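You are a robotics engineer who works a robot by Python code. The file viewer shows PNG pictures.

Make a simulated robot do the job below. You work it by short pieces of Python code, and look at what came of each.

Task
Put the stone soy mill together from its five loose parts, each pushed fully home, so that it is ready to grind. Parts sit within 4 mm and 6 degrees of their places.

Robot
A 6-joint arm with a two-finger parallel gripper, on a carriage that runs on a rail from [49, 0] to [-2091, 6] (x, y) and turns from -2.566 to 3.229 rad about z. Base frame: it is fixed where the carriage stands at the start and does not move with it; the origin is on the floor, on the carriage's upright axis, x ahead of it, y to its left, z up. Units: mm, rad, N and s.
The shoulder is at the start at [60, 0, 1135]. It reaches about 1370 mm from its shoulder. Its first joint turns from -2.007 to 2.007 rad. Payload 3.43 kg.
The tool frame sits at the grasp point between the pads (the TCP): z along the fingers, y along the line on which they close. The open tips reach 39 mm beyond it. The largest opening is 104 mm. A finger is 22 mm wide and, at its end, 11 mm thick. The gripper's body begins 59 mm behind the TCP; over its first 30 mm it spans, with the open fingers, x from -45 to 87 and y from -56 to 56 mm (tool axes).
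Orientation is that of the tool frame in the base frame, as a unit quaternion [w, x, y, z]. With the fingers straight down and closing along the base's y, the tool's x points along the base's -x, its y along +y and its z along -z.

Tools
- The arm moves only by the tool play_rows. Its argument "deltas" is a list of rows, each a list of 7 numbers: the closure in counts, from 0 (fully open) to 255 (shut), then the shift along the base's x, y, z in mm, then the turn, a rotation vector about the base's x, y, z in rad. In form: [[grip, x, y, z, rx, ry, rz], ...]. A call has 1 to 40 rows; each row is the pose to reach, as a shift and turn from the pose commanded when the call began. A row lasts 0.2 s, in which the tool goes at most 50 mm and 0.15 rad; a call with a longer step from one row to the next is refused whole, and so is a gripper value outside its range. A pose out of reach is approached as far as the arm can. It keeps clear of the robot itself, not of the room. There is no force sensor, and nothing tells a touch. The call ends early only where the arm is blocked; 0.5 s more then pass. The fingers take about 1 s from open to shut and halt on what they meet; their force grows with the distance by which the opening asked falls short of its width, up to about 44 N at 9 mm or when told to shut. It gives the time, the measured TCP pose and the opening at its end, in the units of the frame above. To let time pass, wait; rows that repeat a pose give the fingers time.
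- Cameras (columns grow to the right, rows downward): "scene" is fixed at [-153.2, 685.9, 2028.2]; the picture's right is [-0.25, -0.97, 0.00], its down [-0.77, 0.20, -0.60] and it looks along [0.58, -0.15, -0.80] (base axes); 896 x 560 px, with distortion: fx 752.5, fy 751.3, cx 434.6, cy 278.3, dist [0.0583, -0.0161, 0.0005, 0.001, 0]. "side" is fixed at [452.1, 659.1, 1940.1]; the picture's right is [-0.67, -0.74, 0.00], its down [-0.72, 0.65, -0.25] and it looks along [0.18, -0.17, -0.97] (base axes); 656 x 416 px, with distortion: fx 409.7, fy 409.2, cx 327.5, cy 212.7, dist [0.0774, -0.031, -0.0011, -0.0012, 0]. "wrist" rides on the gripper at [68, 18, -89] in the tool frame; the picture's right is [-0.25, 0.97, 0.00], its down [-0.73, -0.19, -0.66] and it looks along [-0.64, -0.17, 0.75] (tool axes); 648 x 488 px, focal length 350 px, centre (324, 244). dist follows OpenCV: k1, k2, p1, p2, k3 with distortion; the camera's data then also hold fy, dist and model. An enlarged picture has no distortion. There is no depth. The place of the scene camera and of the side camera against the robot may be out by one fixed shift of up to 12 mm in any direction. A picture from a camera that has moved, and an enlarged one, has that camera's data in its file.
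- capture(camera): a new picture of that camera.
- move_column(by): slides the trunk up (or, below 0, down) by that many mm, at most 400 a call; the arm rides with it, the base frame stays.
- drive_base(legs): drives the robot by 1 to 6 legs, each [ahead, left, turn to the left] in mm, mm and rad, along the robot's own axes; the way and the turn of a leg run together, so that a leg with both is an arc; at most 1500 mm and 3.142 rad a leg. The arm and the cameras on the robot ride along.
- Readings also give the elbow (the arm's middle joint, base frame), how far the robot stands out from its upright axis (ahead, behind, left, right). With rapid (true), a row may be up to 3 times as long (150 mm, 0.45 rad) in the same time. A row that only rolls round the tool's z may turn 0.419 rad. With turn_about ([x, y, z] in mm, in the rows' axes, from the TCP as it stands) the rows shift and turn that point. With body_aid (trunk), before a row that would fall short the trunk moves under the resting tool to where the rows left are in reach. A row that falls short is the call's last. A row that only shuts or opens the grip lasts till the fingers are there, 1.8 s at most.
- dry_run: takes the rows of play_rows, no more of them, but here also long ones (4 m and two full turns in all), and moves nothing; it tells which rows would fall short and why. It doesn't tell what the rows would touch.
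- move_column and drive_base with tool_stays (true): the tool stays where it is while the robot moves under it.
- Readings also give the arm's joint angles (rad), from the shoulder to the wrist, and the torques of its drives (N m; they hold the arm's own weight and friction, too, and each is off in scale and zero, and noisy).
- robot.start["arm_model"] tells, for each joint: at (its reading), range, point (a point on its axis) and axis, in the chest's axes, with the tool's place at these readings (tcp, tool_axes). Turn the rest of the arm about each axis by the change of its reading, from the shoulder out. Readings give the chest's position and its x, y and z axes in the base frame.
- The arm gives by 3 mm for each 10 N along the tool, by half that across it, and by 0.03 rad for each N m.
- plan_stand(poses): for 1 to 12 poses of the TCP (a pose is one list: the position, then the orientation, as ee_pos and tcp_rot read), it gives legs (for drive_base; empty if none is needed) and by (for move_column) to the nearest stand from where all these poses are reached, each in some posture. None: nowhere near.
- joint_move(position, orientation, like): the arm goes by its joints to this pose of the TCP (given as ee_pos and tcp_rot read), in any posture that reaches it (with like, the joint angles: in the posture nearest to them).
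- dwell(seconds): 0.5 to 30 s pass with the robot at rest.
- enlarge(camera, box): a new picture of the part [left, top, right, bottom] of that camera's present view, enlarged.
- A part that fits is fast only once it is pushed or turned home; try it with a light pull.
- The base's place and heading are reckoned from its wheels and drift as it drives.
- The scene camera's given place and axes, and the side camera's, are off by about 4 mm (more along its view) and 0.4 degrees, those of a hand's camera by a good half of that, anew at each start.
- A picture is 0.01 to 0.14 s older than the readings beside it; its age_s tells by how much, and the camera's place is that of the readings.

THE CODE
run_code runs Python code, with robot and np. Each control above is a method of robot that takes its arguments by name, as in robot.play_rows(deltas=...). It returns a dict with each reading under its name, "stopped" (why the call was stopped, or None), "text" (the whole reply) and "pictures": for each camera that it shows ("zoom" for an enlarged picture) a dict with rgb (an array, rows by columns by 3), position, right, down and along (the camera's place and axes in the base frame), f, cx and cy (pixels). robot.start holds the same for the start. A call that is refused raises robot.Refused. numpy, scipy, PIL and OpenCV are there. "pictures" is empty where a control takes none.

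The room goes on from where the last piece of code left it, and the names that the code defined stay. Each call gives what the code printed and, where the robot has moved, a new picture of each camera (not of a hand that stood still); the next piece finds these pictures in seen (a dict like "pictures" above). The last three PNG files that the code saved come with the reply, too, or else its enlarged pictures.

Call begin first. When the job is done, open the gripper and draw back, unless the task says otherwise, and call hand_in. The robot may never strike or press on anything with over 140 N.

Request:
begin()

```text
The code runs in /workdir/runs/start0.
clock: 0.0
ee_pos: [795.8, 153.9, 1118.0]
tcp_rot: [0.0, -0.001, 1.0, 0.0]
width: 104.1
joint angles: [-0.206, 0.616, 0.0, 1.878, 0.0, 0.648, 0.206]
joint torques: [0.74, -71.48, 5.14, -6.97, 0.28, -0.61, 0.1]
elbow: [486.0, 89.1, 1669.4]
trunk travel left (down, up): [-750.0, 240.0]
robot x, y, heading: [1.1, -2.9, 0.001]
stands out: [863.0, 2322.0, 404.0, 247.0]
chest position: [0.7, -0.6, 1134.6]
chest axes: [[1.0, 0.0, 0.0], [0.0, 1.0, 0.0], [0.0, 0.0, 1.0]]
at 0 s; pictures: scene, wrist, side
```

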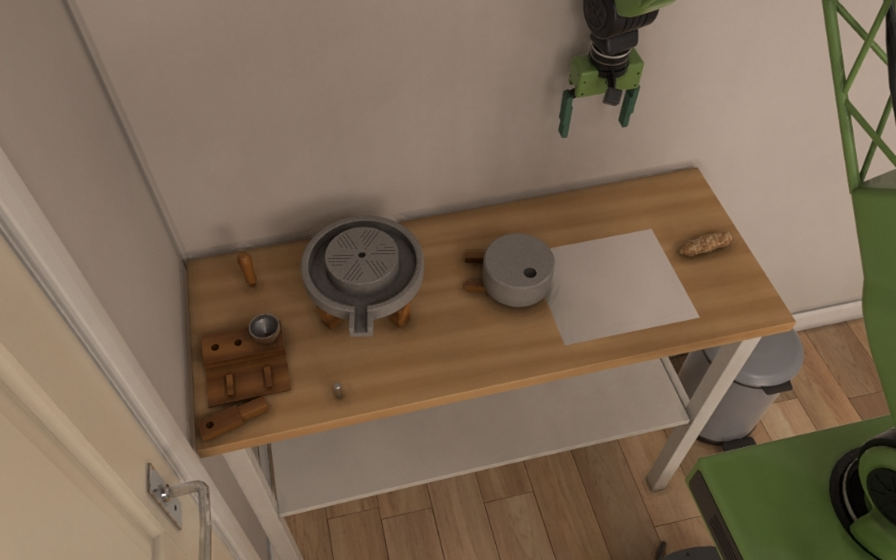

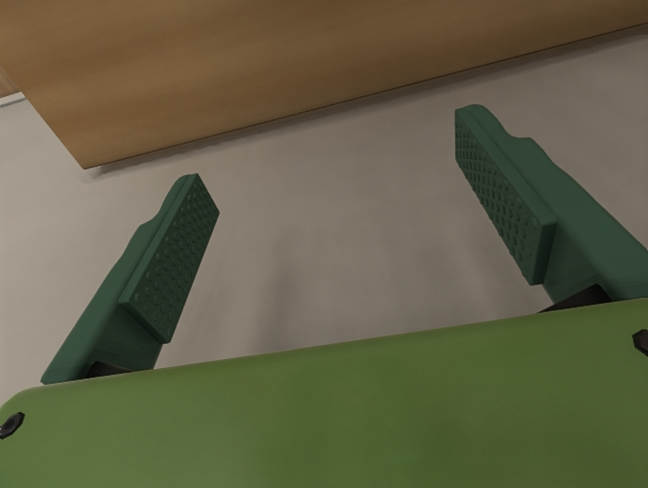

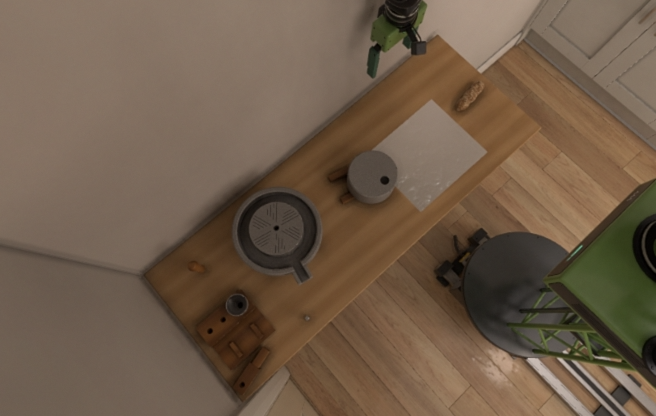

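```python
print(robot.start.keys())
print(robot.start['arm_model'])
for k,v in robot.start['pictures'].items():
    print(k,{a:b for a,b in v.items() if a!='rgb'})
r1=robot.enlarge(camera='scene',box=[180,230,340,450])
r2=robot.enlarge(camera='scene',box=[285,205,445,345])
r3=robot.enlarge(camera='scene',box=[440,215,580,325])
```

```text
dict_keys(['stopped', 'text', 'clock', 'ee_pos', 'tcp_rot', 'width', 'joint angles', 'joint torques', 'elbow', 'trunk travel left (down, up)', 'robot x, y, heading', 'stands out', 'chest position', 'chest axes', 'pictures', 'arm_model'])
{'at': [-0.20543, 0.61593, 0.0, 1.87763, 0.0, 0.64804, 0.20543], 'range': [[-1.95477, 1.95477], [-0.31416, 2.70526], [0.0, 0.0], [0.03491, 2.56563], [-2.86234, 2.86234], [-2.00713, 2.00713], [-3.00197, 3.00197]], 'point': [[60.0, 0.0, -100.0], [60.0, 0.0, 0.0], [177.1, 24.4, 169.0], [487.4, 89.1, 536.4], [610.6, 114.8, 447.0], [795.4, 153.3, 197.6], [795.4, 153.3, 127.6]], 'axis': [[0.0, 0.0, -1.0], [-0.204, 0.979, 0.0], [0.0, 0.0, 0.0], [-0.204, 0.979, 0.0], [0.5909, 0.1232, -0.7973], [-0.2041, 0.979, 0.0], [0.0, 0.0, -1.0]], 'slides': [False, False, False, False, False, False, False], 'tcp': [795.4, 153.3, -16.9], 'tool_axes': [[-1.0, -0.0001, 0.0], [-0.0001, 1.0, 0.0], [0.0, 0.0, -1.0]]}
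scene {'position': array([-153.2,  685.9, 2028.2]), 'right': array([-0.2475, -0.9689,  0.    ]), 'down': array([-0.774 ,  0.1977, -0.6016]), 'along': array([ 0.5829, -0.1489, -0.7988]), 'f': 752.5, 'cx': 434.6, 'cy': 278.3, 'fy': 751.3, 'dist': array([ 0.0583, -0.0161,  0.0005,  0.001 ,  0.    ]), 'model': 'radial', 'age_s': 0.093}
wrist {'position': array([ 726.7,  169.5, 1206.6]), 'right': array([ 2.531e-01,  9.674e-01, -6.000e-04]), 'down': array([ 0.7309, -0.1908,  0.6553]), 'along': array([ 0.6338, -0.1663, -0.7553]), 'f': 349.5, 'cx': 324.0, 'cy': 244.0, 'age_s': 0.036}
side {'position': array([ 452.1,  659.1, 1940.1]), 'right': array([-0.6698, -0.7425,  0.    ]), 'down': array([-0.7194,  0.649 , -0.2474]), 'along': array([ 0.1837, -0.1657, -0.9689]), 'f': 409.7, 'cx': 327.5, 'cy': 212.7, 'fy': 409.2, 'dist': array([ 0.0774, -0.031 , -0.0011, -0.0012,  0.    ]), 'model': 'radial', 'age_s': 0.111}
at 0 s; pictures: 002_zoom.png, 003_zoom.png, 004_zoom.png
```

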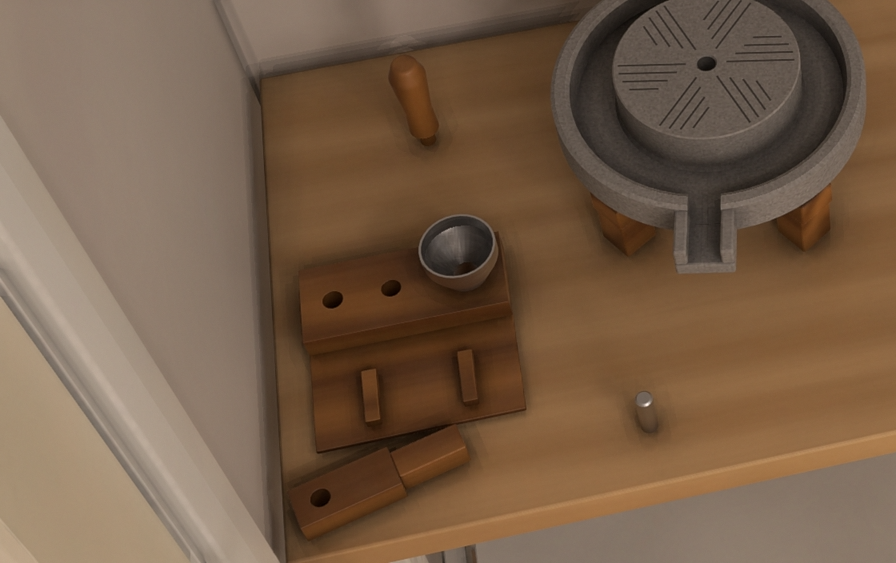

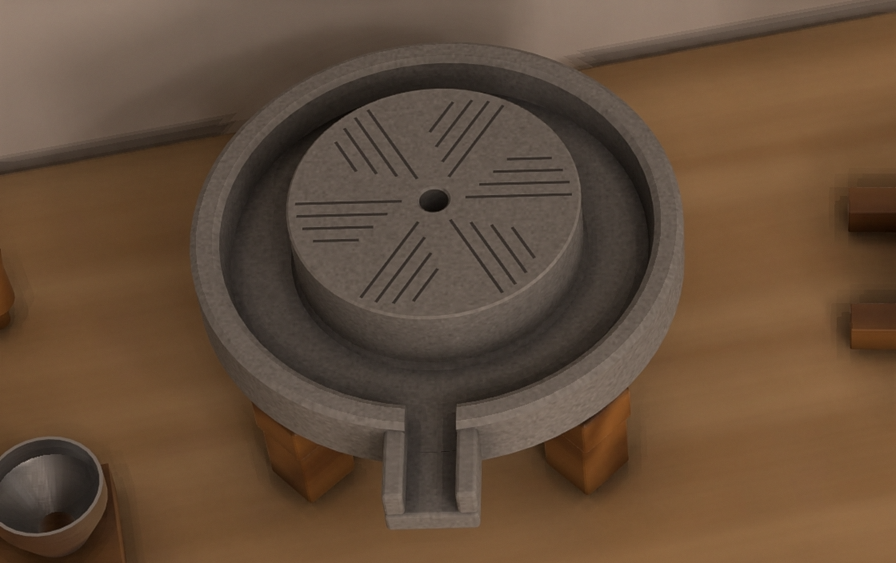

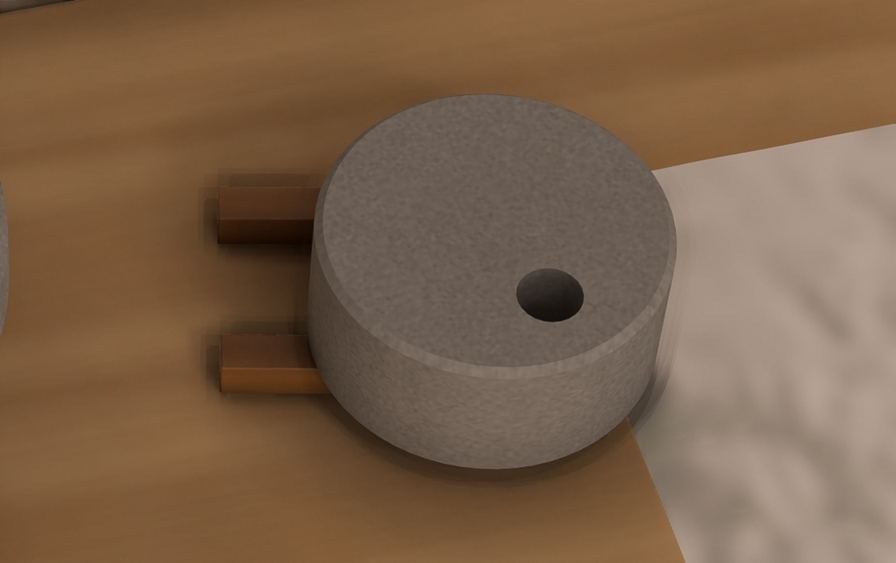

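```python
r4=robot.enlarge(camera='side',box=[170,245,330,405])
r5=robot.enlarge(camera='side',box=[220,175,340,295])
r6=robot.enlarge(camera='side',box=[315,135,415,220])
for r in (r4,r5,r6): print({a:b for a,b in r['pictures']['zoom'].items() if a!='rgb'}, r['pictures']['zoom']['rgb'].shape)
```

```text
{'position': array([ 452.1,  659.1, 1940.1]), 'right': array([-0.6698, -0.7425,  0.    ]), 'down': array([-0.7194,  0.649 , -0.2474]), 'along': array([ 0.1837, -0.1657, -0.9689]), 'f': 1084.8, 'cx': 530.5, 'cy': -84.9, 'age_s': 0.111} (418, 656, 3)
{'position': array([ 452.1,  659.1, 1940.1]), 'right': array([-0.6698, -0.7425,  0.    ]), 'down': array([-0.7194,  0.649 , -0.2474]), 'along': array([ 0.1837, -0.1657, -0.9689]), 'f': 1428.6, 'cx': 492.4, 'cy': 131.3, 'age_s': 0.111} (418, 656, 3)
{'position': array([ 452.1,  659.1, 1940.1]), 'right': array([-0.6698, -0.7425,  0.    ]), 'down': array([-0.7194,  0.649 , -0.2474]), 'along': array([ 0.1837, -0.1657, -0.9689]), 'f': 2018.2, 'cx': 143.6, 'cy': 381.8, 'age_s': 0.111} (418, 656, 3)
at 0 s; pictures: 005_zoom.png, 006_zoom.png, 007_zoom.png
```

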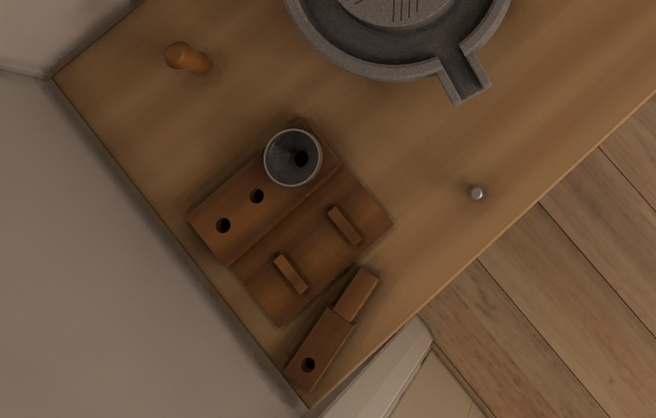

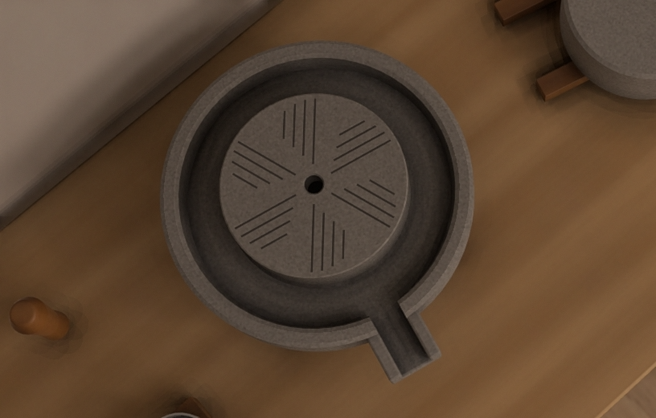

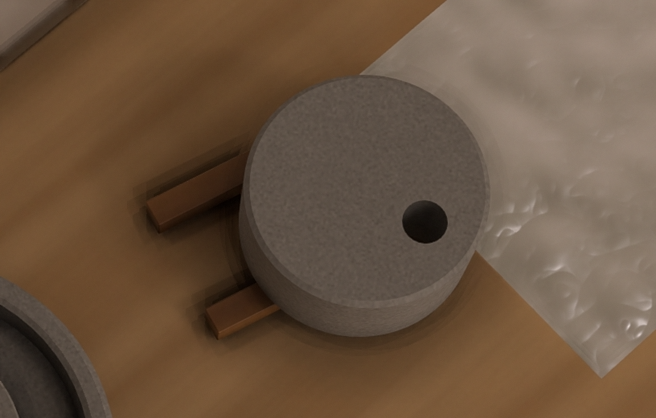

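```python
import cv2
from PIL import Image
from scipy.spatial.transform import Rotation as Rot
np.set_printoptions(precision=1,suppress=True,linewidth=160)
def ray(c,uv):
    fx=c['f'];fy=c.get('fy',fx)
    x=(uv[0]-c['cx'])/fx;y=(uv[1]-c['cy'])/fy
    if 'dist' in c:
        p=cv2.undistortPoints(np.array([[uv]],float),np.array([[fx,0,c['cx']],[0,fy,c['cy']],[0,0,1]]),np.array(c['dist']))[0,0]
        x,y=p
    d=np.array(c['along'])+x*np.array(c['right'])+y*np.array(c['down'])
    return np.array(c['position'],float),d/np.linalg.norm(d)
def tri(*obs):
    A=np.zeros((3,3));b=np.zeros(3);rs=[]
    for c,uv in obs:
        o,d=ray(c,uv);M=np.eye(3)-np.outer(d,d);A+=M;b+=M@o;rs.append((o,M))
    p=np.linalg.solve(A,b)
    return p,np.array([np.linalg.norm(M@(p-o)) for o,M in rs])
def onz(c,uv,z):
    o,d=ray(c,uv);return o+d*(z-o[2])/d[2]
def proj(c,P):
    P=np.atleast_2d(P)-np.array(c['position'])
    X=np.stack([P@np.array(c['right']),P@np.array(c['down']),P@np.array(c['along'])],1)
    fx=c['f'];fy=c.get('fy',fx)
    K=np.array([[fx,0,c['cx']],[0,fy,c['cy']],[0,0,1]])
    return cv2.projectPoints(X,np.zeros(3),np.zeros(3),K,np.array(c.get('dist',np.zeros(5)),float))[0][:,0]
Z=lambda r:r['pictures']['zoom']
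z1,z2,z3,z4,z5,z6=[Z(r) for r in (r1,r2,r3,r4,r5,r6)]
S=robot.start['pictures']
print('bed hole',tri((z2,(433.5,200)),(z5,(314,184.5))))
print('pin top',tri((z1,(644,398)),(z4,(477,193))))
print('funnel rim c',tri((z1,(458,247)),(z4,(293,157))))
print('rack hole1',tri((z1,(332,299)),(z4,(223,225))))
print('rack hole2',tri((z1,(391,288)),(z4,(257,196))))
print('arm hole',tri((z1,(320,497)),(z4,(308,364))))
print('grip top',tri((z1,(404,65)),(z4,(177,54))))
print('feed hole',tri((z3,(550,294)),(z6,(425,221))))
print('stone top c',tri((z3,(496,230)),(z6,(367,187))))
print('table corner FR',tri((S['scene'],(795,321)),(S['side'],(541,129))))
print('table corner BR',tri((S['scene'],(697,168)),(S['side'],(437,35))))
print('table corner BL',tri((z1,(261,78)),(z4,(52,77))))
print('batten1 end',tri((z3,(219,219)),(z6,(155,222))))
print('batten2 end',tri((z3,(221,367)),(z6,(215,330))))
print('spout',tri((z2,(388,514)),(z5,(392,378))))
```

```text
bed hole (array([685. , 608.3, 992.7]), array([3.5, 3.5]))
pin top (array([484.3, 693.8, 912.1]), array([2.3, 2.3]))
funnel rim c (array([619.2, 796.1, 931.5]), array([2.4, 2.4]))
rack hole1 (array([620. , 887.3, 900.3]), array([2., 2.]))
rack hole2 (array([619.4, 847.7, 899.6]), array([2.3, 2.3]))
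arm hole (array([474.8, 906.8, 894.6]), array([1.3, 1.3]))
grip top (array([750.8, 810.7, 974.5]), array([2.2, 2.2]))
feed hole (array([607.2, 317.7, 944. ]), array([4.3, 4.3]))
stone top c (array([641.5, 326.3, 941.2]), array([4.3, 4.3]))
table corner FR (array([ 435. , -138. ,  865.6]), array([6.3, 6.3]))
table corner BR (array([ 848.6, -150.3,  856. ]), array([7.1, 7.1]))
table corner BL (array([841.2, 927.3, 886. ]), array([2.8, 2.8]))
batten1 end (array([716.2, 407.5, 882.1]), array([4.9, 4.9]))
batten2 end (array([648.1, 425.5, 883.2]), array([4.4, 4.4]))
spout (array([556.1, 655.2, 950.9]), array([2.5, 2.5]))
at 0 s; pictures: none, as the robot has not moved
```

```python
def q2R(q): return Rot.from_quat([q[1],q[2],q[3],q[0]]).as_matrix()
def R2q(R):
    q=Rot.from_matrix(R).as_quat(); return [q[3],q[0],q[1],q[2]]
def Rz(d): return Rot.from_euler('z',d,degrees=True).as_matrix()
def Ry(d): return Rot.from_euler('y',d,degrees=True).as_matrix()
def Rx(d): return Rot.from_euler('x',d,degrees=True).as_matrix()
R0=np.diag([-1.,1,-1])
def Rd(yaw,tilt=0,roll=0): # tilt>0: fingers lean toward the camera side's opposite (tool -x)
    return Rz(yaw)@R0@Ry(-tilt)@Rx(roll)
class St: pass
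st=St(); st.p=np.array(robot.start['ee_pos'],float); st.R=q2R(robot.start['tcp_rot']); st.g=0; st.last=robot.start
def show(r,tag=''):
    R=q2R(r['tcp_rot']); e=Rot.from_matrix(R@st.R.T).as_rotvec()
    print(tag,'t',r['clock'],'pos',r['ee_pos'],'err',np.array(r['ee_pos'])-st.p,'rot err(mrad)',e*1000,'w',r['width'],'stopped',r['stopped'])
    print('   q',r['joint angles'],'tau',r['joint torques'])
def path_rows(wps,v=30,w=0.1,g=None):
    rows=[];p=st.p.copy();R=st.R.copy()
    for (P,Q) in wps:
        P=p if P is None else np.array(P,float); Q=R if Q is None else Q
        rv=Rot.from_matrix(Q@R.T).as_rotvec()
        n=max(1,int(np.ceil(max(np.linalg.norm(P-p)/v,np.linalg.norm(rv)/w)-1e-6)))
        for i in range(1,n+1):
            rows.append((p+(P-p)*i/n,Rot.from_rotvec(rv*i/n).as_matrix()@R))
        p,R=P,Q
    return rows
def todeltas(rows,g):
    return [[int(g)]+list(map(float,P-st.p))+list(map(float,Rot.from_matrix(Q@st.R.T).as_rotvec())) for P,Q in rows]
def play(rows,g=None,quiet=False,**kw):
    if g is None: g=st.g
    r=None
    i=0
    while i<len(rows):
        ch=rows[i:i+40]
        # keep the total turn within one call below pi
        k=len(ch)
        for j,(P,Q) in enumerate(ch):
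            if np.linalg.norm(Rot.from_matrix(Q@st.R.T).as_rotvec())>2.6: k=j;break
        ch=ch[:k]
        r=robot.play_rows(deltas=todeltas(ch,g),**kw); st.g=g; st.last=r
        st.p,st.R=ch[-1][0].copy(),ch[-1][1].copy()
        i+=k
        if r['stopped']:
            print('STOPPED',r['text']); show(r)
            st.p=np.array(r['ee_pos'],float); st.R=q2R(r['tcp_rot'])
            raise RuntimeError('stopped')
    if not quiet: show(r)
    return r
def go(P=None,Q=None,v=30,w=0.1,g=None,quiet=False,**kw):
    return play(path_rows([(P,Q)],v,w),g,quiet,**kw)
def gos(wps,v=30,w=0.1,g=None,quiet=False,**kw):
    return play(path_rows(wps,v,w),g,quiet,**kw)
def grip(g,n=1):
    return play([(st.p.copy(),st.R.copy())]*n,g)
def dry(wps):
    rows=[(np.array(P,float),Q) for P,Q in wps]
    r=robot.dry_run(deltas=todeltas(rows,st.g)); print(r['text']); return r
shots={}
def cap(name,cam='wrist',save=True):
    r=robot.capture(camera=cam); c=r['pictures'][cam]; c=dict(c); 
    c['ee']=np.array(r.get('ee_pos',st.last['ee_pos']),float); c['R']=q2R(r.get('tcp_rot',st.last['tcp_rot'])); shots[name]=c
    if save: Image.fromarray(c['rgb']).save(name+'.png')
    return c
def zoom(name,box,cam='wrist',save=True):
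    r=robot.enlarge(camera=cam,box=[int(b) for b in box]); c=dict(r['pictures']['zoom'])
    c['ee']=np.array(st.last['ee_pos'],float); c['R']=q2R(st.last['tcp_rot']); shots[name]=c
    if save: Image.fromarray(c['rgb']).save(name+'.png')
    return c
print(tri((S['scene'],(200,487)),(S['side'],(290,400))))
r=go([640,320,1120],Rd(0))
print(r['text'])
r=go([560,320,1080],Rd(0,-15))
c=cap('a1'); print({a:b for a,b in c.items() if a!='rgb'})
```

```text
(array([370.9, 886.9, 893.9]), array([39.3, 39.3]))
 t 1.5 pos [705.5, 249.4, 1117.2] err [ 65.5 -70.6  -2.8] rot err(mrad) [ 0. -2.  2.] w 104.1 stopped None
   q [-0.37, 0.56, 0.0, 2.014, -0.002, 0.567, 0.372] tau [2.91, -68.77, 5.0, -4.12, 0.3, -0.01, -0.07]
clock: 1.5
ee_pos: [705.5, 249.4, 1117.2]
tcp_rot: [0.001, -0.001, 1.0, 0.0]
width: 104.1
joint angles: [-0.37, 0.56, 0.0, 2.014, -0.002, 0.567, 0.372]
joint torques: [2.91, -68.77, 5.0, -4.12, 0.3, -0.01, -0.07]
elbow: [437.8, 146.6, 1695.7]
out of reach, approached as far as the arm can: row 5 (row 5: the arm would meet the robot's body; short by 9.0 mm and 0.0 rad)
joints allow a turn about the tool's z of: [2.618, -3.316]
trunk travel left (down, up): [-750.0, 240.0]
robot x, y, heading: [1.1, -2.9, 0.001]
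stands out: [777.0, 2322.0, 404.0, 247.0]
chest position: [0.9, -0.5, 1134.6]
chest axes: [[1.0, -0.0002, -0.0001], [0.0002, 1.0, 0.0], [0.0001, 0.0, 1.0]]
 t 2.3 pos [697.9, 250.8, 1114.7] err [137.9 -69.2  34.7] rot err(mrad) [  -2.2 -241.8   -1.7] w 104.1 stopped None
   q [-0.372, 0.562, 0.0, 2.019, 0.012, 0.581, 0.363] tau [2.24, -67.41, 5.07, -5.16, 0.49, -0.32, 0.02]
{'position': array([ 632. ,  268.2, 1205.3]), 'right': array([ 0.3,  1. , -0. ]), 'down': array([ 0.7, -0.2,  0.6]), 'along': array([ 0.6, -0.2, -0.8]), 'f': 349.5, 'cx': 324.0, 'cy': 244.0, 'age_s': 0.035, 'ee': array([ 697.9,  250.8, 1114.7]), 'R': array([[-1.,  0., -0.],
       [ 0.,  1., -0.],
       [ 0., -0., -1.]])}
at 2 s; pictures: scene, wrist, side, a1.png
```

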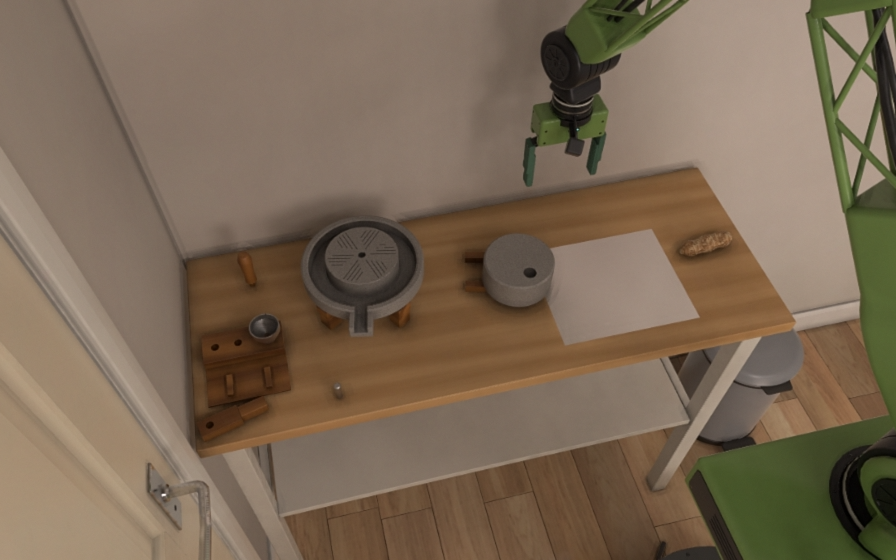

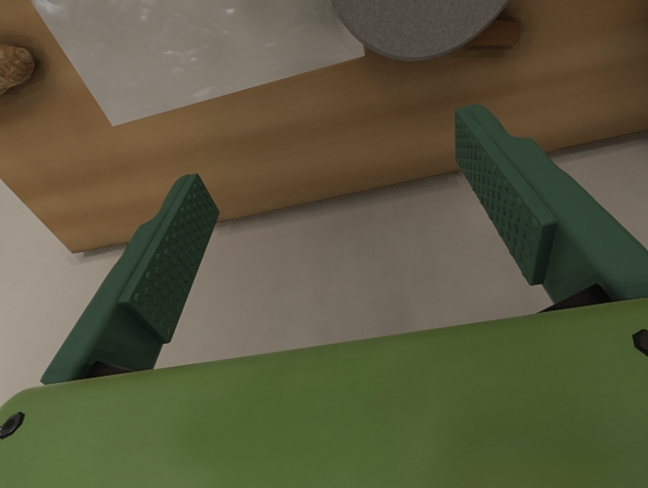

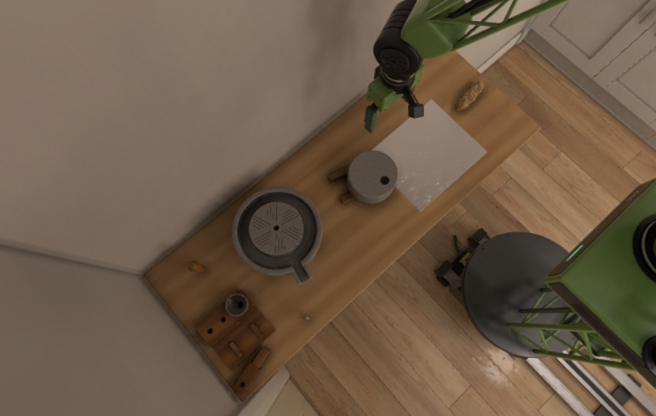

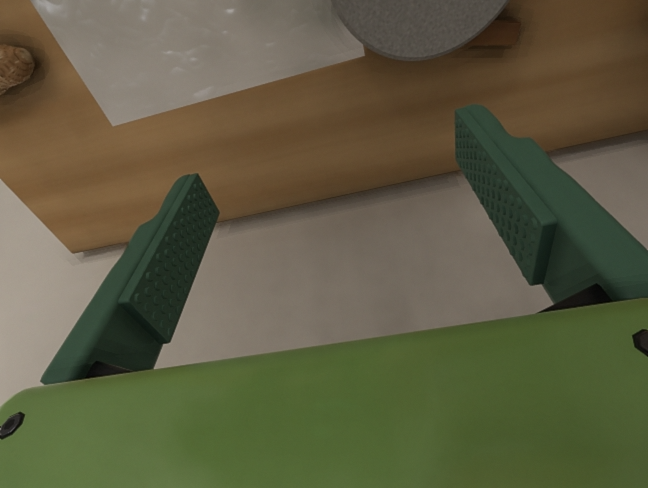

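```python
def sync(r=None):
    r=r or st.last
    st.last=r; st.p=np.array(r['ee_pos'],float); st.R=q2R(r['tcp_rot'])
def play(rows,g=None,quiet=False,**kw):
    if g is None: g=st.g
    r=None;i=0
    while i<len(rows):
        ch=rows[i:i+40];k=len(ch)
        for j,(P,Q) in enumerate(ch):
            if np.linalg.norm(Rot.from_matrix(Q@st.R.T).as_rotvec())>2.6: k=j;break
        ch=ch[:k]
        r=robot.play_rows(deltas=todeltas(ch,g),**kw); st.g=g; st.last=r
        st.p,st.R=ch[-1][0].copy(),ch[-1][1].copy()
        i+=k
        if r['stopped'] or 'out of reach' in r['text']:
            print('STOPPED/SHORT',r['text']); show(r); sync(r)
            raise RuntimeError('stopped')
    if not quiet: show(r)
    return r
print(st.last['text'])
sync()
for P in ([641,326,1000],[641,326,950],[600,326,950],[560,326,950],[484,694,900],[750,810,940],[475,907,890]):
    print(P); r=robot.dry_run(deltas=todeltas([(np.array(P,float),Rd(0))],0)); print(r['text'])
print(r.keys())
```

```text
clock: 2.3
ee_pos: [697.9, 250.8, 1114.7]
tcp_rot: [-0.01, 0.001, 1.0, -0.001]
width: 104.1
joint angles: [-0.372, 0.562, 0.0, 2.019, 0.012, 0.581, 0.363]
joint torques: [2.24, -67.41, 5.07, -5.16, 0.49, -0.32, 0.02]
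elbow: [438.3, 148.7, 1693.8]
out of reach, approached as far as the arm can: row 1 (row 1: the arm would meet the robot's body; short by 22.0 mm and 0.07 rad)
joints allow a turn about the tool's z of: [2.618, -3.316]
trunk travel left (down, up): [-750.0, 240.0]
robot x, y, heading: [1.1, -2.9, 0.001]
stands out: [774.0, 2322.0, 404.0, 247.0]
chest position: [0.7, -0.6, 1134.6]
chest axes: [[1.0, 0.0, 0.0001], [0.0, 1.0, 0.0], [-0.0001, 0.0, 1.0]]
[641, 326, 1000]
would fall short: row 1 (row 1: the arm would meet the robot's body; short by 148.0 mm and 0.017 rad; no clear posture reaches the last pose from here; it does with the tool turned by [0.367, 0.367, 0.0] rad about the base axes; with body_aid the robot looks for a place from which the rows are in reach)
[641, 326, 950]
would fall short: row 1 (row 1: the arm would meet the robot's body; short by 189.0 mm and 0.017 rad; no clear posture reaches the last pose from here; it does with the tool turned by [0.367, 0.367, 0.0] rad about the base axes; with body_aid the robot looks for a place from which the rows are in reach)
[600, 326, 950]
would fall short: row 1 (row 1: the arm would meet the robot's body; short by 206.0 mm and 0.017 rad; no clear posture reaches the last pose from here; with body_aid the robot looks for a place from which the rows are in reach)
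[560, 326, 950]
would fall short: row 1 (row 1: the arm would meet the robot's body; short by 228.0 mm and 0.017 rad; no clear posture reaches the last pose from here; with body_aid the robot looks for a place from which the rows are in reach)
[484, 694, 900]
would fall short: row 1 (row 1: the arm would meet the robot's body; short by 537.0 mm and 0.017 rad; no clear posture reaches the last pose from here; with body_aid the robot looks for a place from which the rows are in reach)
[750, 810, 940]
would fall short: row 1 (row 1: the arm would meet the robot's body; short by 588.0 mm and 0.017 rad; no clear posture reaches the last pose from here; with body_aid the robot looks for a place from which the rows are in reach)
[475, 907, 890]
would fall short: row 1 (row 1: the arm would meet the robot's body; short by 728.0 mm and 0.017 rad; no clear posture reaches the last pose from here; it does with the tool turned by [0.0, -0.262, 0.0] rad about the base axes; with body_aid the robot looks for a place from which the rows are in reach)
dict_keys(['stopped', 'text', 'would fall short', 'pictures'])
at 2 s; pictures: scene, wrist, side
```

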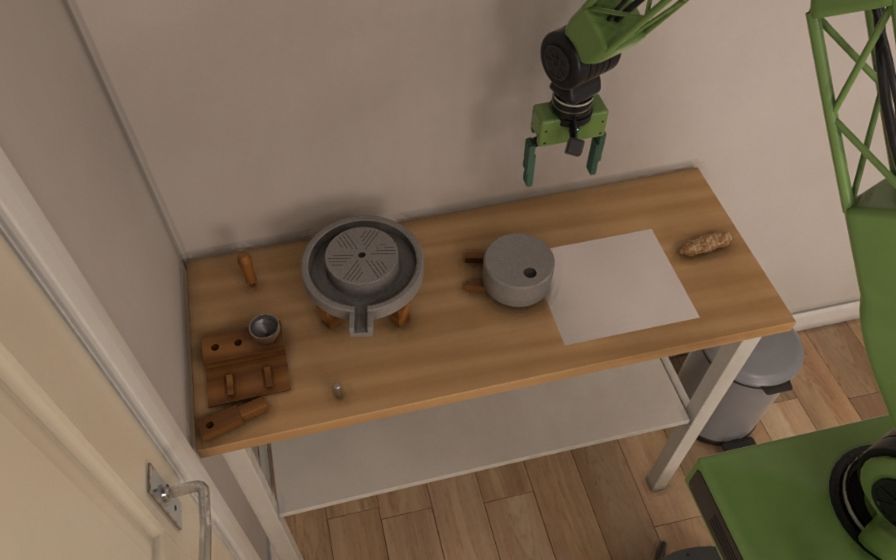

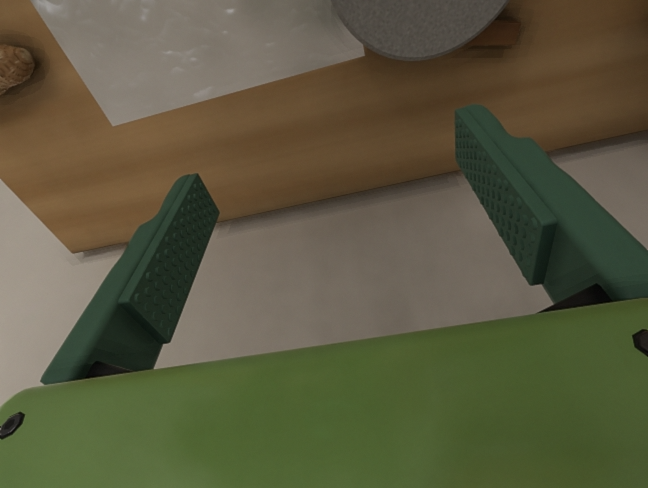

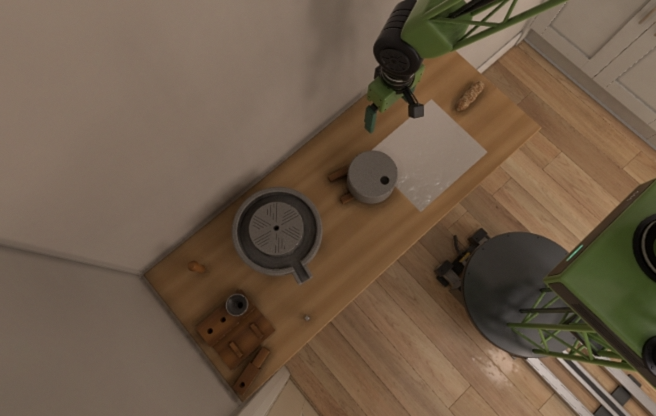

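```python
def pose(P,R): return list(map(float,P))+list(map(float,R2q(R)))
Ps=[[641,326,950],[484,694,900],[750,810,940],[475,907,890],[685,608,1000],[685,608,1150],[620,796,920]]
for P in Ps:
    r=robot.plan_stand(poses=[pose(P,Rd(0))]); print(P,r['text'])
r=robot.plan_stand(poses=[pose(P,Rd(0)) for P in Ps]); print(r['text'])
for P in ([750,400,1115],[750,600,1115],[750,810,1115],[850,250,1115],[850,250,1000],[1000,250,1000],[900,0,900]):
    print(P); r=robot.dry_run(deltas=todeltas([(np.array([760,250,1120.]),Rd(0)),(np.array(P,float),Rd(0))],0)); print(r['text'])
```

```text
[641, 326, 950] legs: [[0.0, 0.0, 0.262]]
by: 0.0
[484, 694, 900] legs: [[0.0, 0.0, -0.262]]
by: 0.0
[750, 810, 940] legs: [[44.9, -0.1, 0.0], [0.0, 0.0, 0.524]]
by: 0.0
[475, 907, 890] legs: [[44.9, -0.1, 0.0]]
by: 0.0
[685, 608, 1000] legs: [[0.0, 0.0, -0.524]]
by: 0.0
[685, 608, 1150] legs: [[0.0, 0.0, 0.524]]
by: 0.0
[620, 796, 920] legs: [[44.9, -0.1, 0.0], [0.0, 0.0, -0.262]]
by: 0.0
legs: None
by: None
[750, 400, 1115]
would fall short: row 2 (row 2: the arm would meet the robot's body; short by 128.0 mm and 0.0 rad; no clear posture reaches the last pose from here; with body_aid the robot looks for a place from which the rows are in reach)
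[750, 600, 1115]
would fall short: row 2 (row 2: the arm would meet the robot's body; short by 326.0 mm and 0.0 rad; no clear posture reaches the last pose from here; with body_aid the robot looks for a place from which the rows are in reach)
[750, 810, 1115]
would fall short: row 2 (row 2: the arm would meet the robot's body; short by 536.0 mm and 0.0 rad; no clear posture reaches the last pose from here; with body_aid the robot looks for a place from which the rows are in reach)
[850, 250, 1115]
every row is in reach
[850, 250, 1000]
every row is in reach
[1000, 250, 1000]
every row is in reach
[900, 0, 900]
every row is in reach
at 2 s; pictures: scene, wrist, side
```

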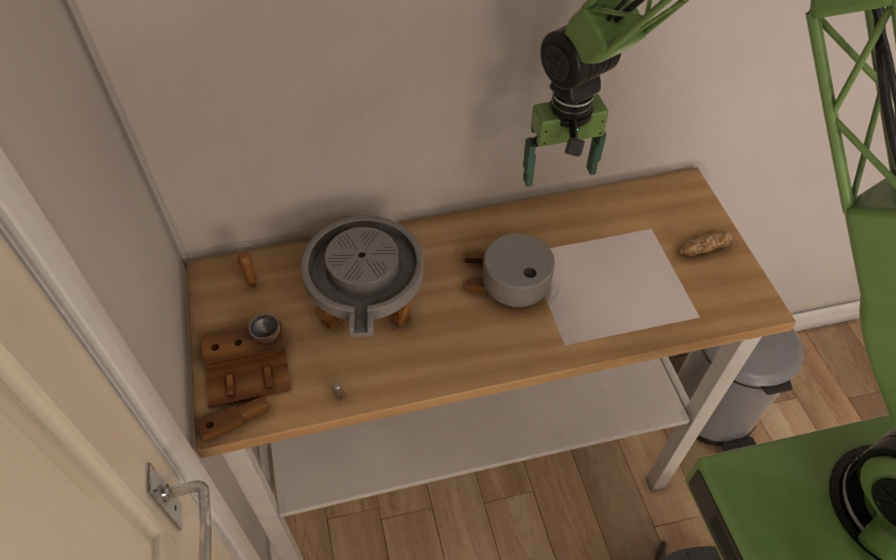

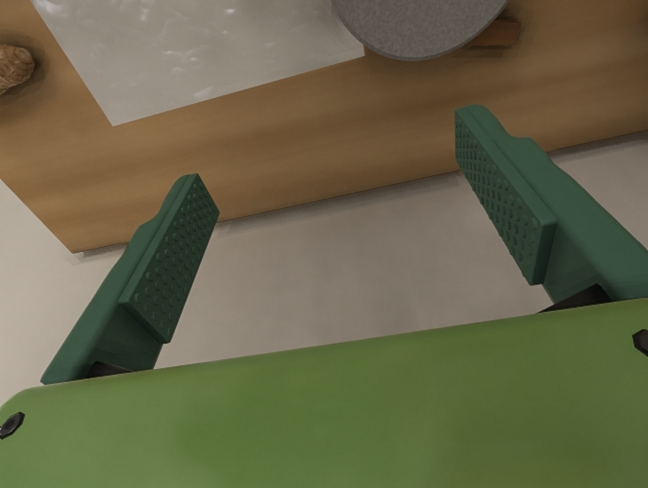

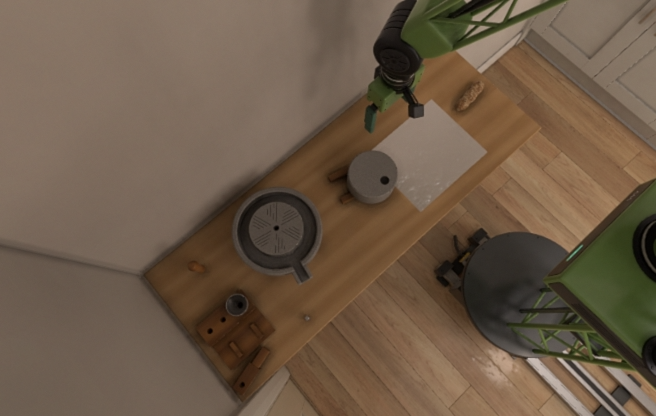

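```python
import re,time
def sweep(rad,z,sign,R=None):
    rows=[(np.array([800,150,1120.]),Rd(0)),(np.array([60+rad,0,z],float),Rd(0))]
    angs=np.arange(3,91,3)*sign
    for a in angs:
        rows.append((np.array([60+rad*np.cos(np.radians(a)),rad*np.sin(np.radians(a)),z]),Rd(a)))
    r=robot.dry_run(deltas=todeltas(rows,0))
    return r
t=time.time()
for rad in (600,750,900,1080):
  for z in (900,1150):
    for s in (1,-1):
        r=sweep(rad,z,s); print(rad,z,s,r['text'][:260])
print(time.time()-t)
```

```text
600 900 1 would fall short: row 10, 11, 12, 13, 14, 15, 16, 17, 18, 19, 20, 21, 22, 23, 24, 25, 26, 27, 28, 29, 30, 31, 32 (row 10: the arm would meet the robot's body; short by 27.0 mm and 0.052 rad; another posture of the arm reaches the last pose; with body_aid the r
600 900 -1 would fall short: row 10, 11, 12, 13, 14, 15, 16, 17, 18, 19, 20, 21, 22, 23, 24, 25, 26, 27, 28, 29, 30, 31, 32 (row 10: the arm would meet the robot's body; short by 32.0 mm and 0.052 rad; another posture of the arm reaches the last pose; with body_aid the r
600 1150 1 would fall short: row 10, 11, 12, 13, 14, 15, 16, 17, 18, 19, 20, 21, 22, 23, 24, 25, 26, 27, 28, 29, 30, 31, 32 (row 10: the arm would meet the robot's body; short by 28.0 mm and 0.052 rad; the last pose is in reach with the trunk moved by 50.0 mm; with body_
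600 1150 -1 would fall short: row 10, 11, 12, 13, 14, 15, 16, 17, 18, 19, 20, 21, 22, 23, 24, 25, 26, 27, 28, 29, 30, 31, 32 (row 10: the arm would meet the robot's body; short by 32.0 mm and 0.052 rad; another posture of the arm reaches the last pose; with body_aid the r
750 900 1 would fall short: row 10, 11, 12, 13, 14, 15, 16, 17, 18, 19, 20, 21, 22, 23, 24, 25, 26, 27, 28, 29, 30, 31, 32 (row 10: the arm would meet the robot's body; short by 34.0 mm and 0.052 rad; another posture of the arm reaches the last pose; with body_aid the r
750 900 -1 would fall short: row 10, 11, 12, 13, 14, 15, 16, 17, 18, 19, 20, 21, 22, 23, 24, 25, 26, 27, 28, 29, 30, 31, 32 (row 10: the arm would meet the robot's body; short by 40.0 mm and 0.052 rad; another posture of the arm reaches the last pose; with body_aid the r
750 1150 1 would fall short: row 10, 11, 12, 13, 14, 15, 16, 17, 18, 19, 20, 21, 22, 23, 24, 25, 26, 27, 28, 29, 30, 31, 32 (row 10: the arm would meet the robot's body; short by 35.0 mm and 0.052 rad; another posture of the arm reaches the last pose; with body_aid the r
750 1150 -1 would fall short: row 10, 11, 12, 13, 14, 15, 16, 17, 18, 19, 20, 21, 22, 23, 24, 25, 26, 27, 28, 29, 30, 31, 32 (row 10: the arm would meet the robot's body; short by 39.0 mm and 0.052 rad; another posture of the arm reaches the last pose; with body_aid the r
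900 900 1 would fall short: row 10, 11, 12, 13, 14, 15, 16, 17, 18, 19, 20, 21, 22, 23, 24, 25, 26, 27, 28, 29, 30, 31, 32 (row 10: the arm would meet the robot's body; short by 41.0 mm and 0.052 rad; another posture of the arm reaches the last pose; with body_aid the r
900 900 -1 would fall short: row 10, 11, 12, 13, 14, 15, 16, 17, 18, 19, 20, 21, 22, 23, 24, 25, 26, 27, 28, 29, 30, 31, 32 (row 10: the arm would meet the robot's body; short by 47.0 mm and 0.052 rad; another posture of the arm reaches the last pose; with body_aid the r
900 1150 1 would fall short: row 10, 11, 12, 13, 14, 15, 16, 17, 18, 19, 20, 21, 22, 23, 24, 25, 26, 27, 28, 29, 30, 31, 32 (row 10: the arm would meet the robot's body; short by 41.0 mm and 0.052 rad; another posture of the arm reaches the last pose; with body_aid the r
900 1150 -1 would fall short: row 10, 11, 12, 13, 14, 15, 16, 17, 18, 19, 20, 21, 22, 23, 24, 25, 26, 27, 28, 29, 30, 31, 32 (row 10: the arm would meet the robot's body; short by 47.0 mm and 0.052 rad; another posture of the arm reaches the last pose; with body_aid the r
1080 900 1 would fall short: row 10, 11, 12, 13, 14, 15, 16, 17, 18, 19, 20, 21, 22, 23, 24, 25, 26, 27, 28, 29, 30, 31, 32 (row 10: the arm would meet the robot's body; short by 50.0 mm and 0.052 rad; another posture of the arm reaches the last pose; with body_aid the r
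1080 900 -1 would fall short: row 10, 11, 12, 13, 14, 15, 16, 17, 18, 19, 20, 21, 22, 23, 24, 25, 26, 27, 28, 29, 30, 31, 32 (row 10: the arm would meet the robot's body; short by 54.0 mm and 0.052 rad; another posture of the arm reaches the last pose; with body_aid the r
1080 1150 1 would fall short: row 10, 11, 12, 13, 14, 15, 16, 17, 18, 19, 20, 21, 22, 23, 24, 25, 26, 27, 28, 29, 30, 31, 32 (row 10: the arm would meet the robot's body; short by 51.0 mm and 0.052 rad; another posture of the arm reaches the last pose; with body_aid the r
1080 1150 -1 would fall short: row 10, 11, 12, 13, 14, 15, 16, 17, 18, 19, 20, 21, 22, 23, 24, 25, 26, 27, 28, 29, 30, 31, 32 (row 10: the arm would meet the robot's body; short by 54.0 mm and 0.052 rad; another posture of the arm reaches the last pose; with body_aid the r
35.97935628890991
at 2 s; pictures: scene, wrist, side
```

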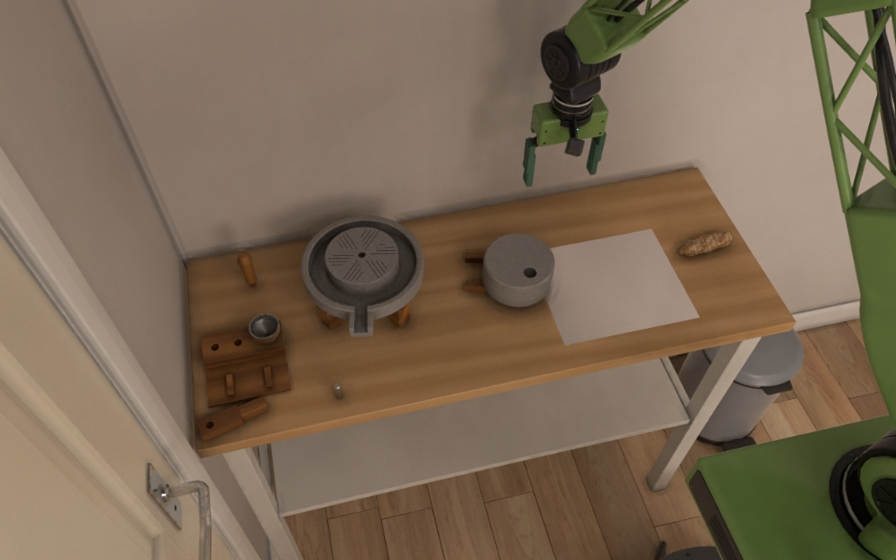

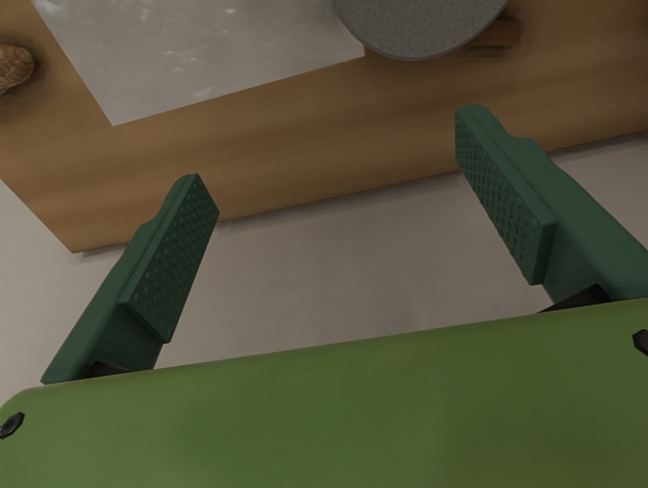

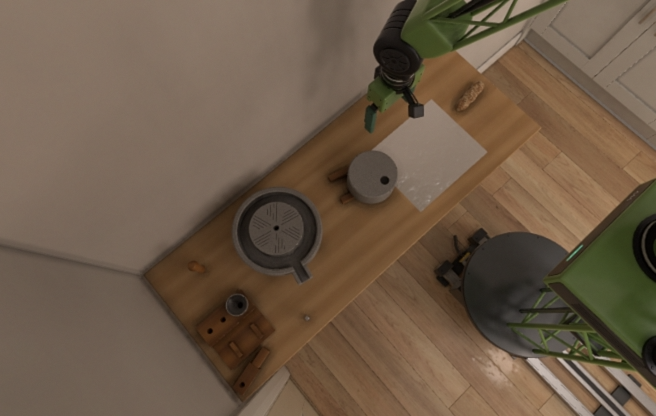

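```python
r=go([720,200,1130],Rd(0))
r=robot.drive_base(legs=[[0,0,0.55]],tool_stays=False); print(r['text']); sync(r)
```

```text
t 3.1 pos [718.7, 197.8, 1132.5] err [-1.3 -2.2  2.5] rot err(mrad) [ 2.  4. -0.] w 104.1 stopped None
   q [-0.29, 0.541, 0.0, 2.011, 0.007, 0.59, 0.284] tau [3.78, -64.49, 5.9, -5.13, 0.48, -0.34, -0.13]
clock: 5.0
ee_pos: [510.7, 545.3, 1132.0]
tcp_rot: [-0.001, -0.271, 0.962, 0.0]
width: 104.1
joint angles: [-0.29, 0.541, 0.0, 2.011, 0.002, 0.59, 0.29]
joint torques: [2.77, -67.17, 6.6, -5.74, 0.17, -0.29, -0.13]
elbow: [313.5, 327.1, 1707.3]
trunk travel left (down, up): [-750.0, 240.0]
robot x, y, heading: [-4.4, -0.2, 0.552]
stands out: [790.0, 2045.0, 1335.0, 261.0]
chest position: [0.8, -0.7, 1134.6]
chest axes: [[0.852, 0.5236, -0.0001], [-0.5236, 0.852, 0.0001], [0.0001, 0.0, 1.0]]
at 5 s; pictures: scene, wrist, side
```

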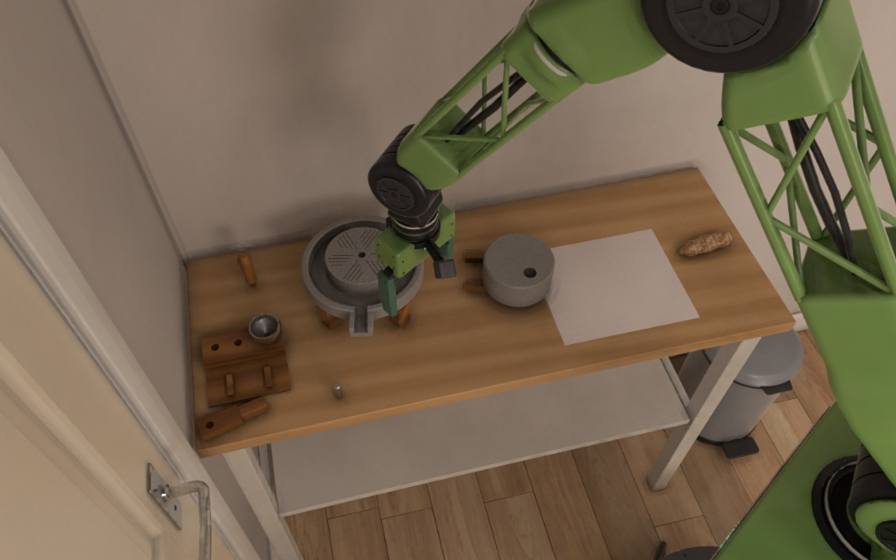

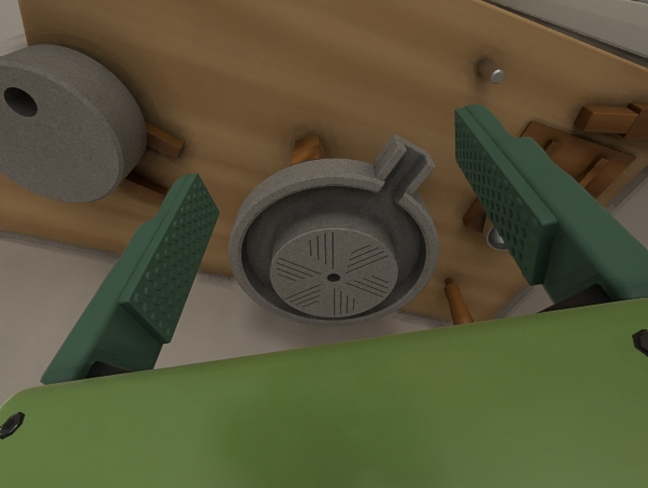

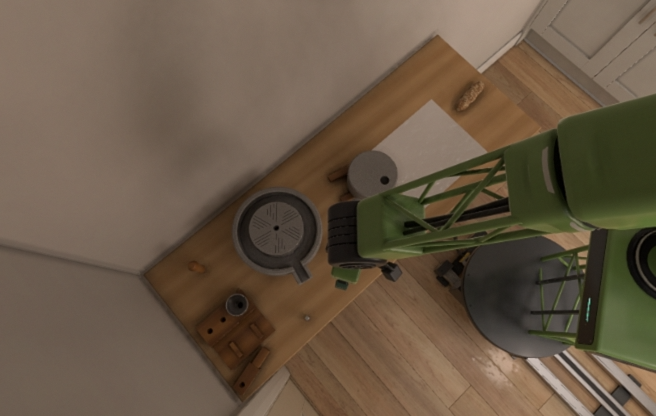

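```python
c=cap('a2',save=False)
go([660,200,1100],Rd(90))
go([660,190,1030],Rd(90))
c=cap('a3')
go([745,230,1030],Rd(140))
c=cap('a4')
```

```text
t 8.1 pos [657.8, 201.2, 1099.1] err [-2.2  1.2 -0.9] rot err(mrad) [ 1.4 -1.4  2.8] w 104.1 stopped None
   q [0.281, 0.527, 0.0, 2.162, 0.003, 0.452, -1.309] tau [4.19, -63.07, 4.94, -4.45, 0.75, -0.1, -0.23]
 t 9.1 pos [659.1, 190.7, 1028.3] err [-0.9  0.7 -1.7] rot err(mrad) [ 1.4 -1.4  2.8] w 104.1 stopped None
   q [0.295, 0.628, 0.0, 2.201, -0.002, 0.312, -1.314] tau [1.96, -66.19, 6.2, -1.04, 0.19, -0.46, -0.03]
 t 11.4 pos [744.4, 230.8, 1029.7] err [-0.6  0.8 -0.3] rot err(mrad) [0.7 1.9 6.6] w 104.1 stopped None
   q [0.271, 0.693, 0.0, 1.988, -0.002, 0.463, -2.169] tau [2.67, -74.57, 4.78, -4.79, 0.69, -0.36, 0.05]
at 11 s; pictures: scene, wrist, side, a3.png, a4.png
```

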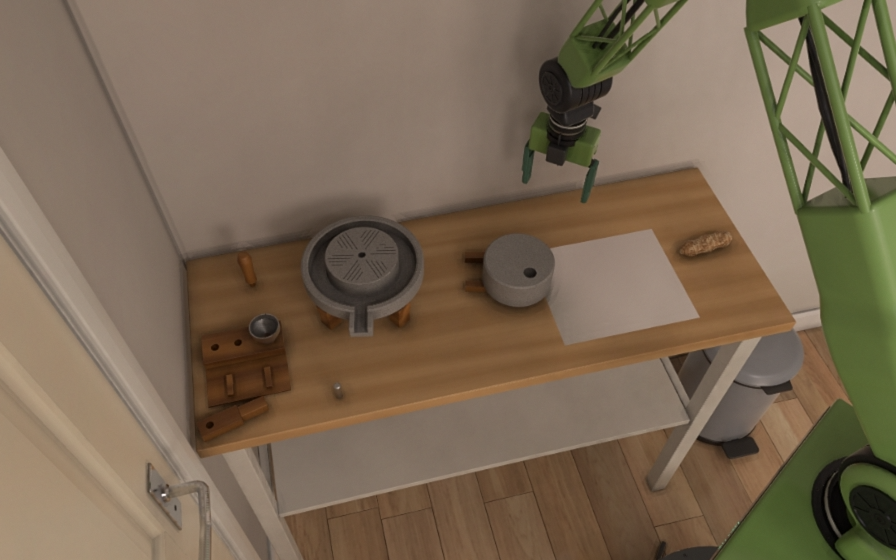

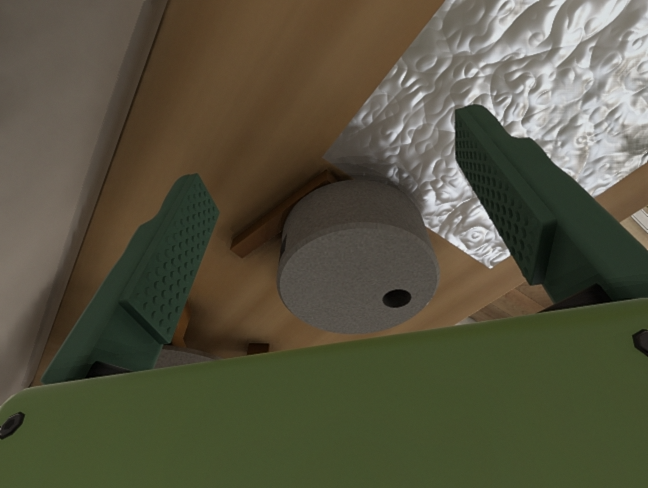

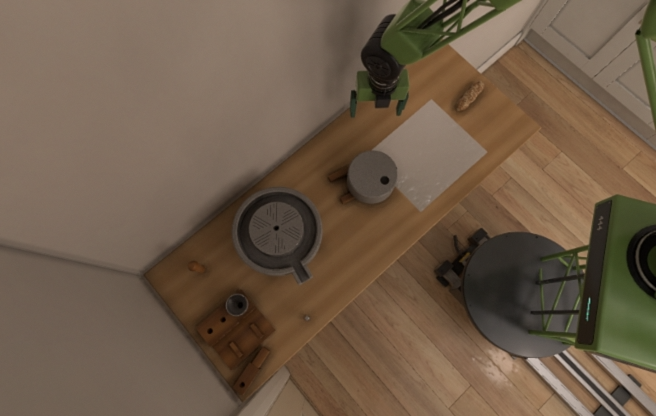

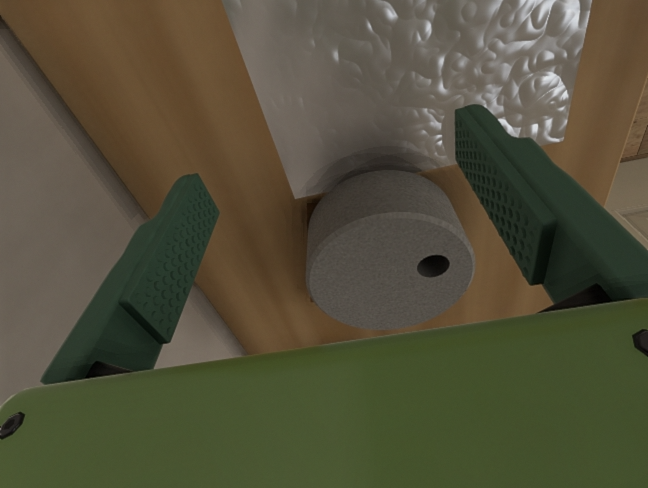

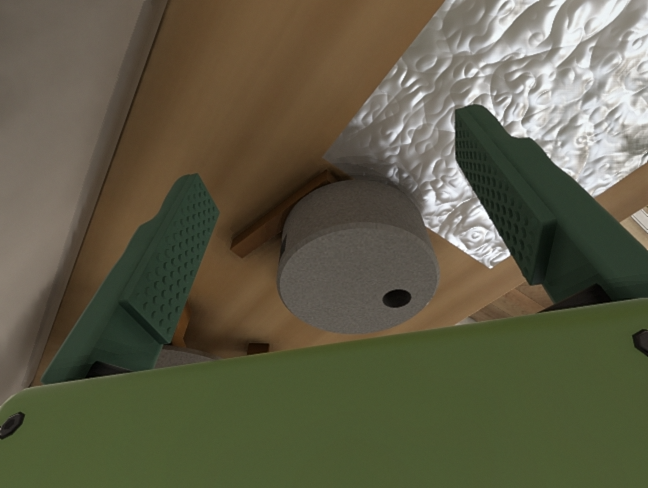

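```python
a2,a3,a4=shots['a2'],shots['a3'],shots['a4']; a1=shots['a1']
print('foil corner',tri((a3,(295,198)),(a4,(325,160)),(a1,(364,56))))
print('feed',tri((a3,(433,265.5)),(a4,(397,298)),(a2,(20,101))))
for uv in [(168,2),(120,135),(45,370)]: print(onz(a4,uv,870))
for uv in [(0,15),(145,215),(245,354)]: print(onz(a3,uv,870))
for uv in [(160,2),(112,135),(35,365)]: print(onz(a4,uv,870))
c=zoom('a4z',[220,150,450,340])
```

```text
foil corner (array([707.5, 281.4, 861.2]), array([1.6, 1.5, 1.9]))
feed (array([607.8, 318.1, 932.4]), array([0.5, 0.5, 0.3]))
[843.8 248.9 870. ]
[844.4 350.1 870. ]
[836.1 758.4 870. ]
[835.6 106.1 870. ]
[837.2 258.  870. ]
[840.6 486.2 870. ]
[847.6 251.7 870. ]
[849.2 353.5 870. ]
[849.1 751.6 870. ]
at 11 s; pictures: a4z.png
```

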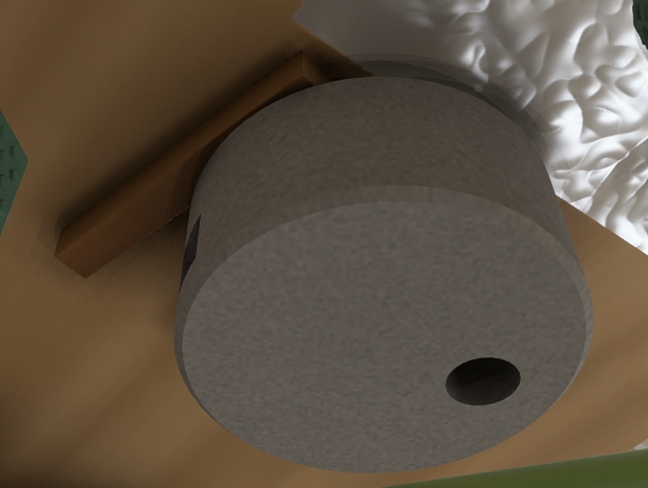

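```python
go([735,340,1020],Rd(183))
c=cap('a5')
c=zoom('a5z',[180,60,480,290])
```

```text
t 13.4 pos [734.3, 340.7, 1021.0] err [-0.7  0.7  1. ] rot err(mrad) [-4.  -0.1 -0.4] w 104.1 stopped None
   q [0.126, 0.728, 0.0, 1.927, -0.005, 0.49, -2.763] tau [1.91, -77.73, 6.94, -4.33, 0.33, -0.4, -0.29]
at 13 s; pictures: scene, wrist, side, a5.png, a5z.png
```

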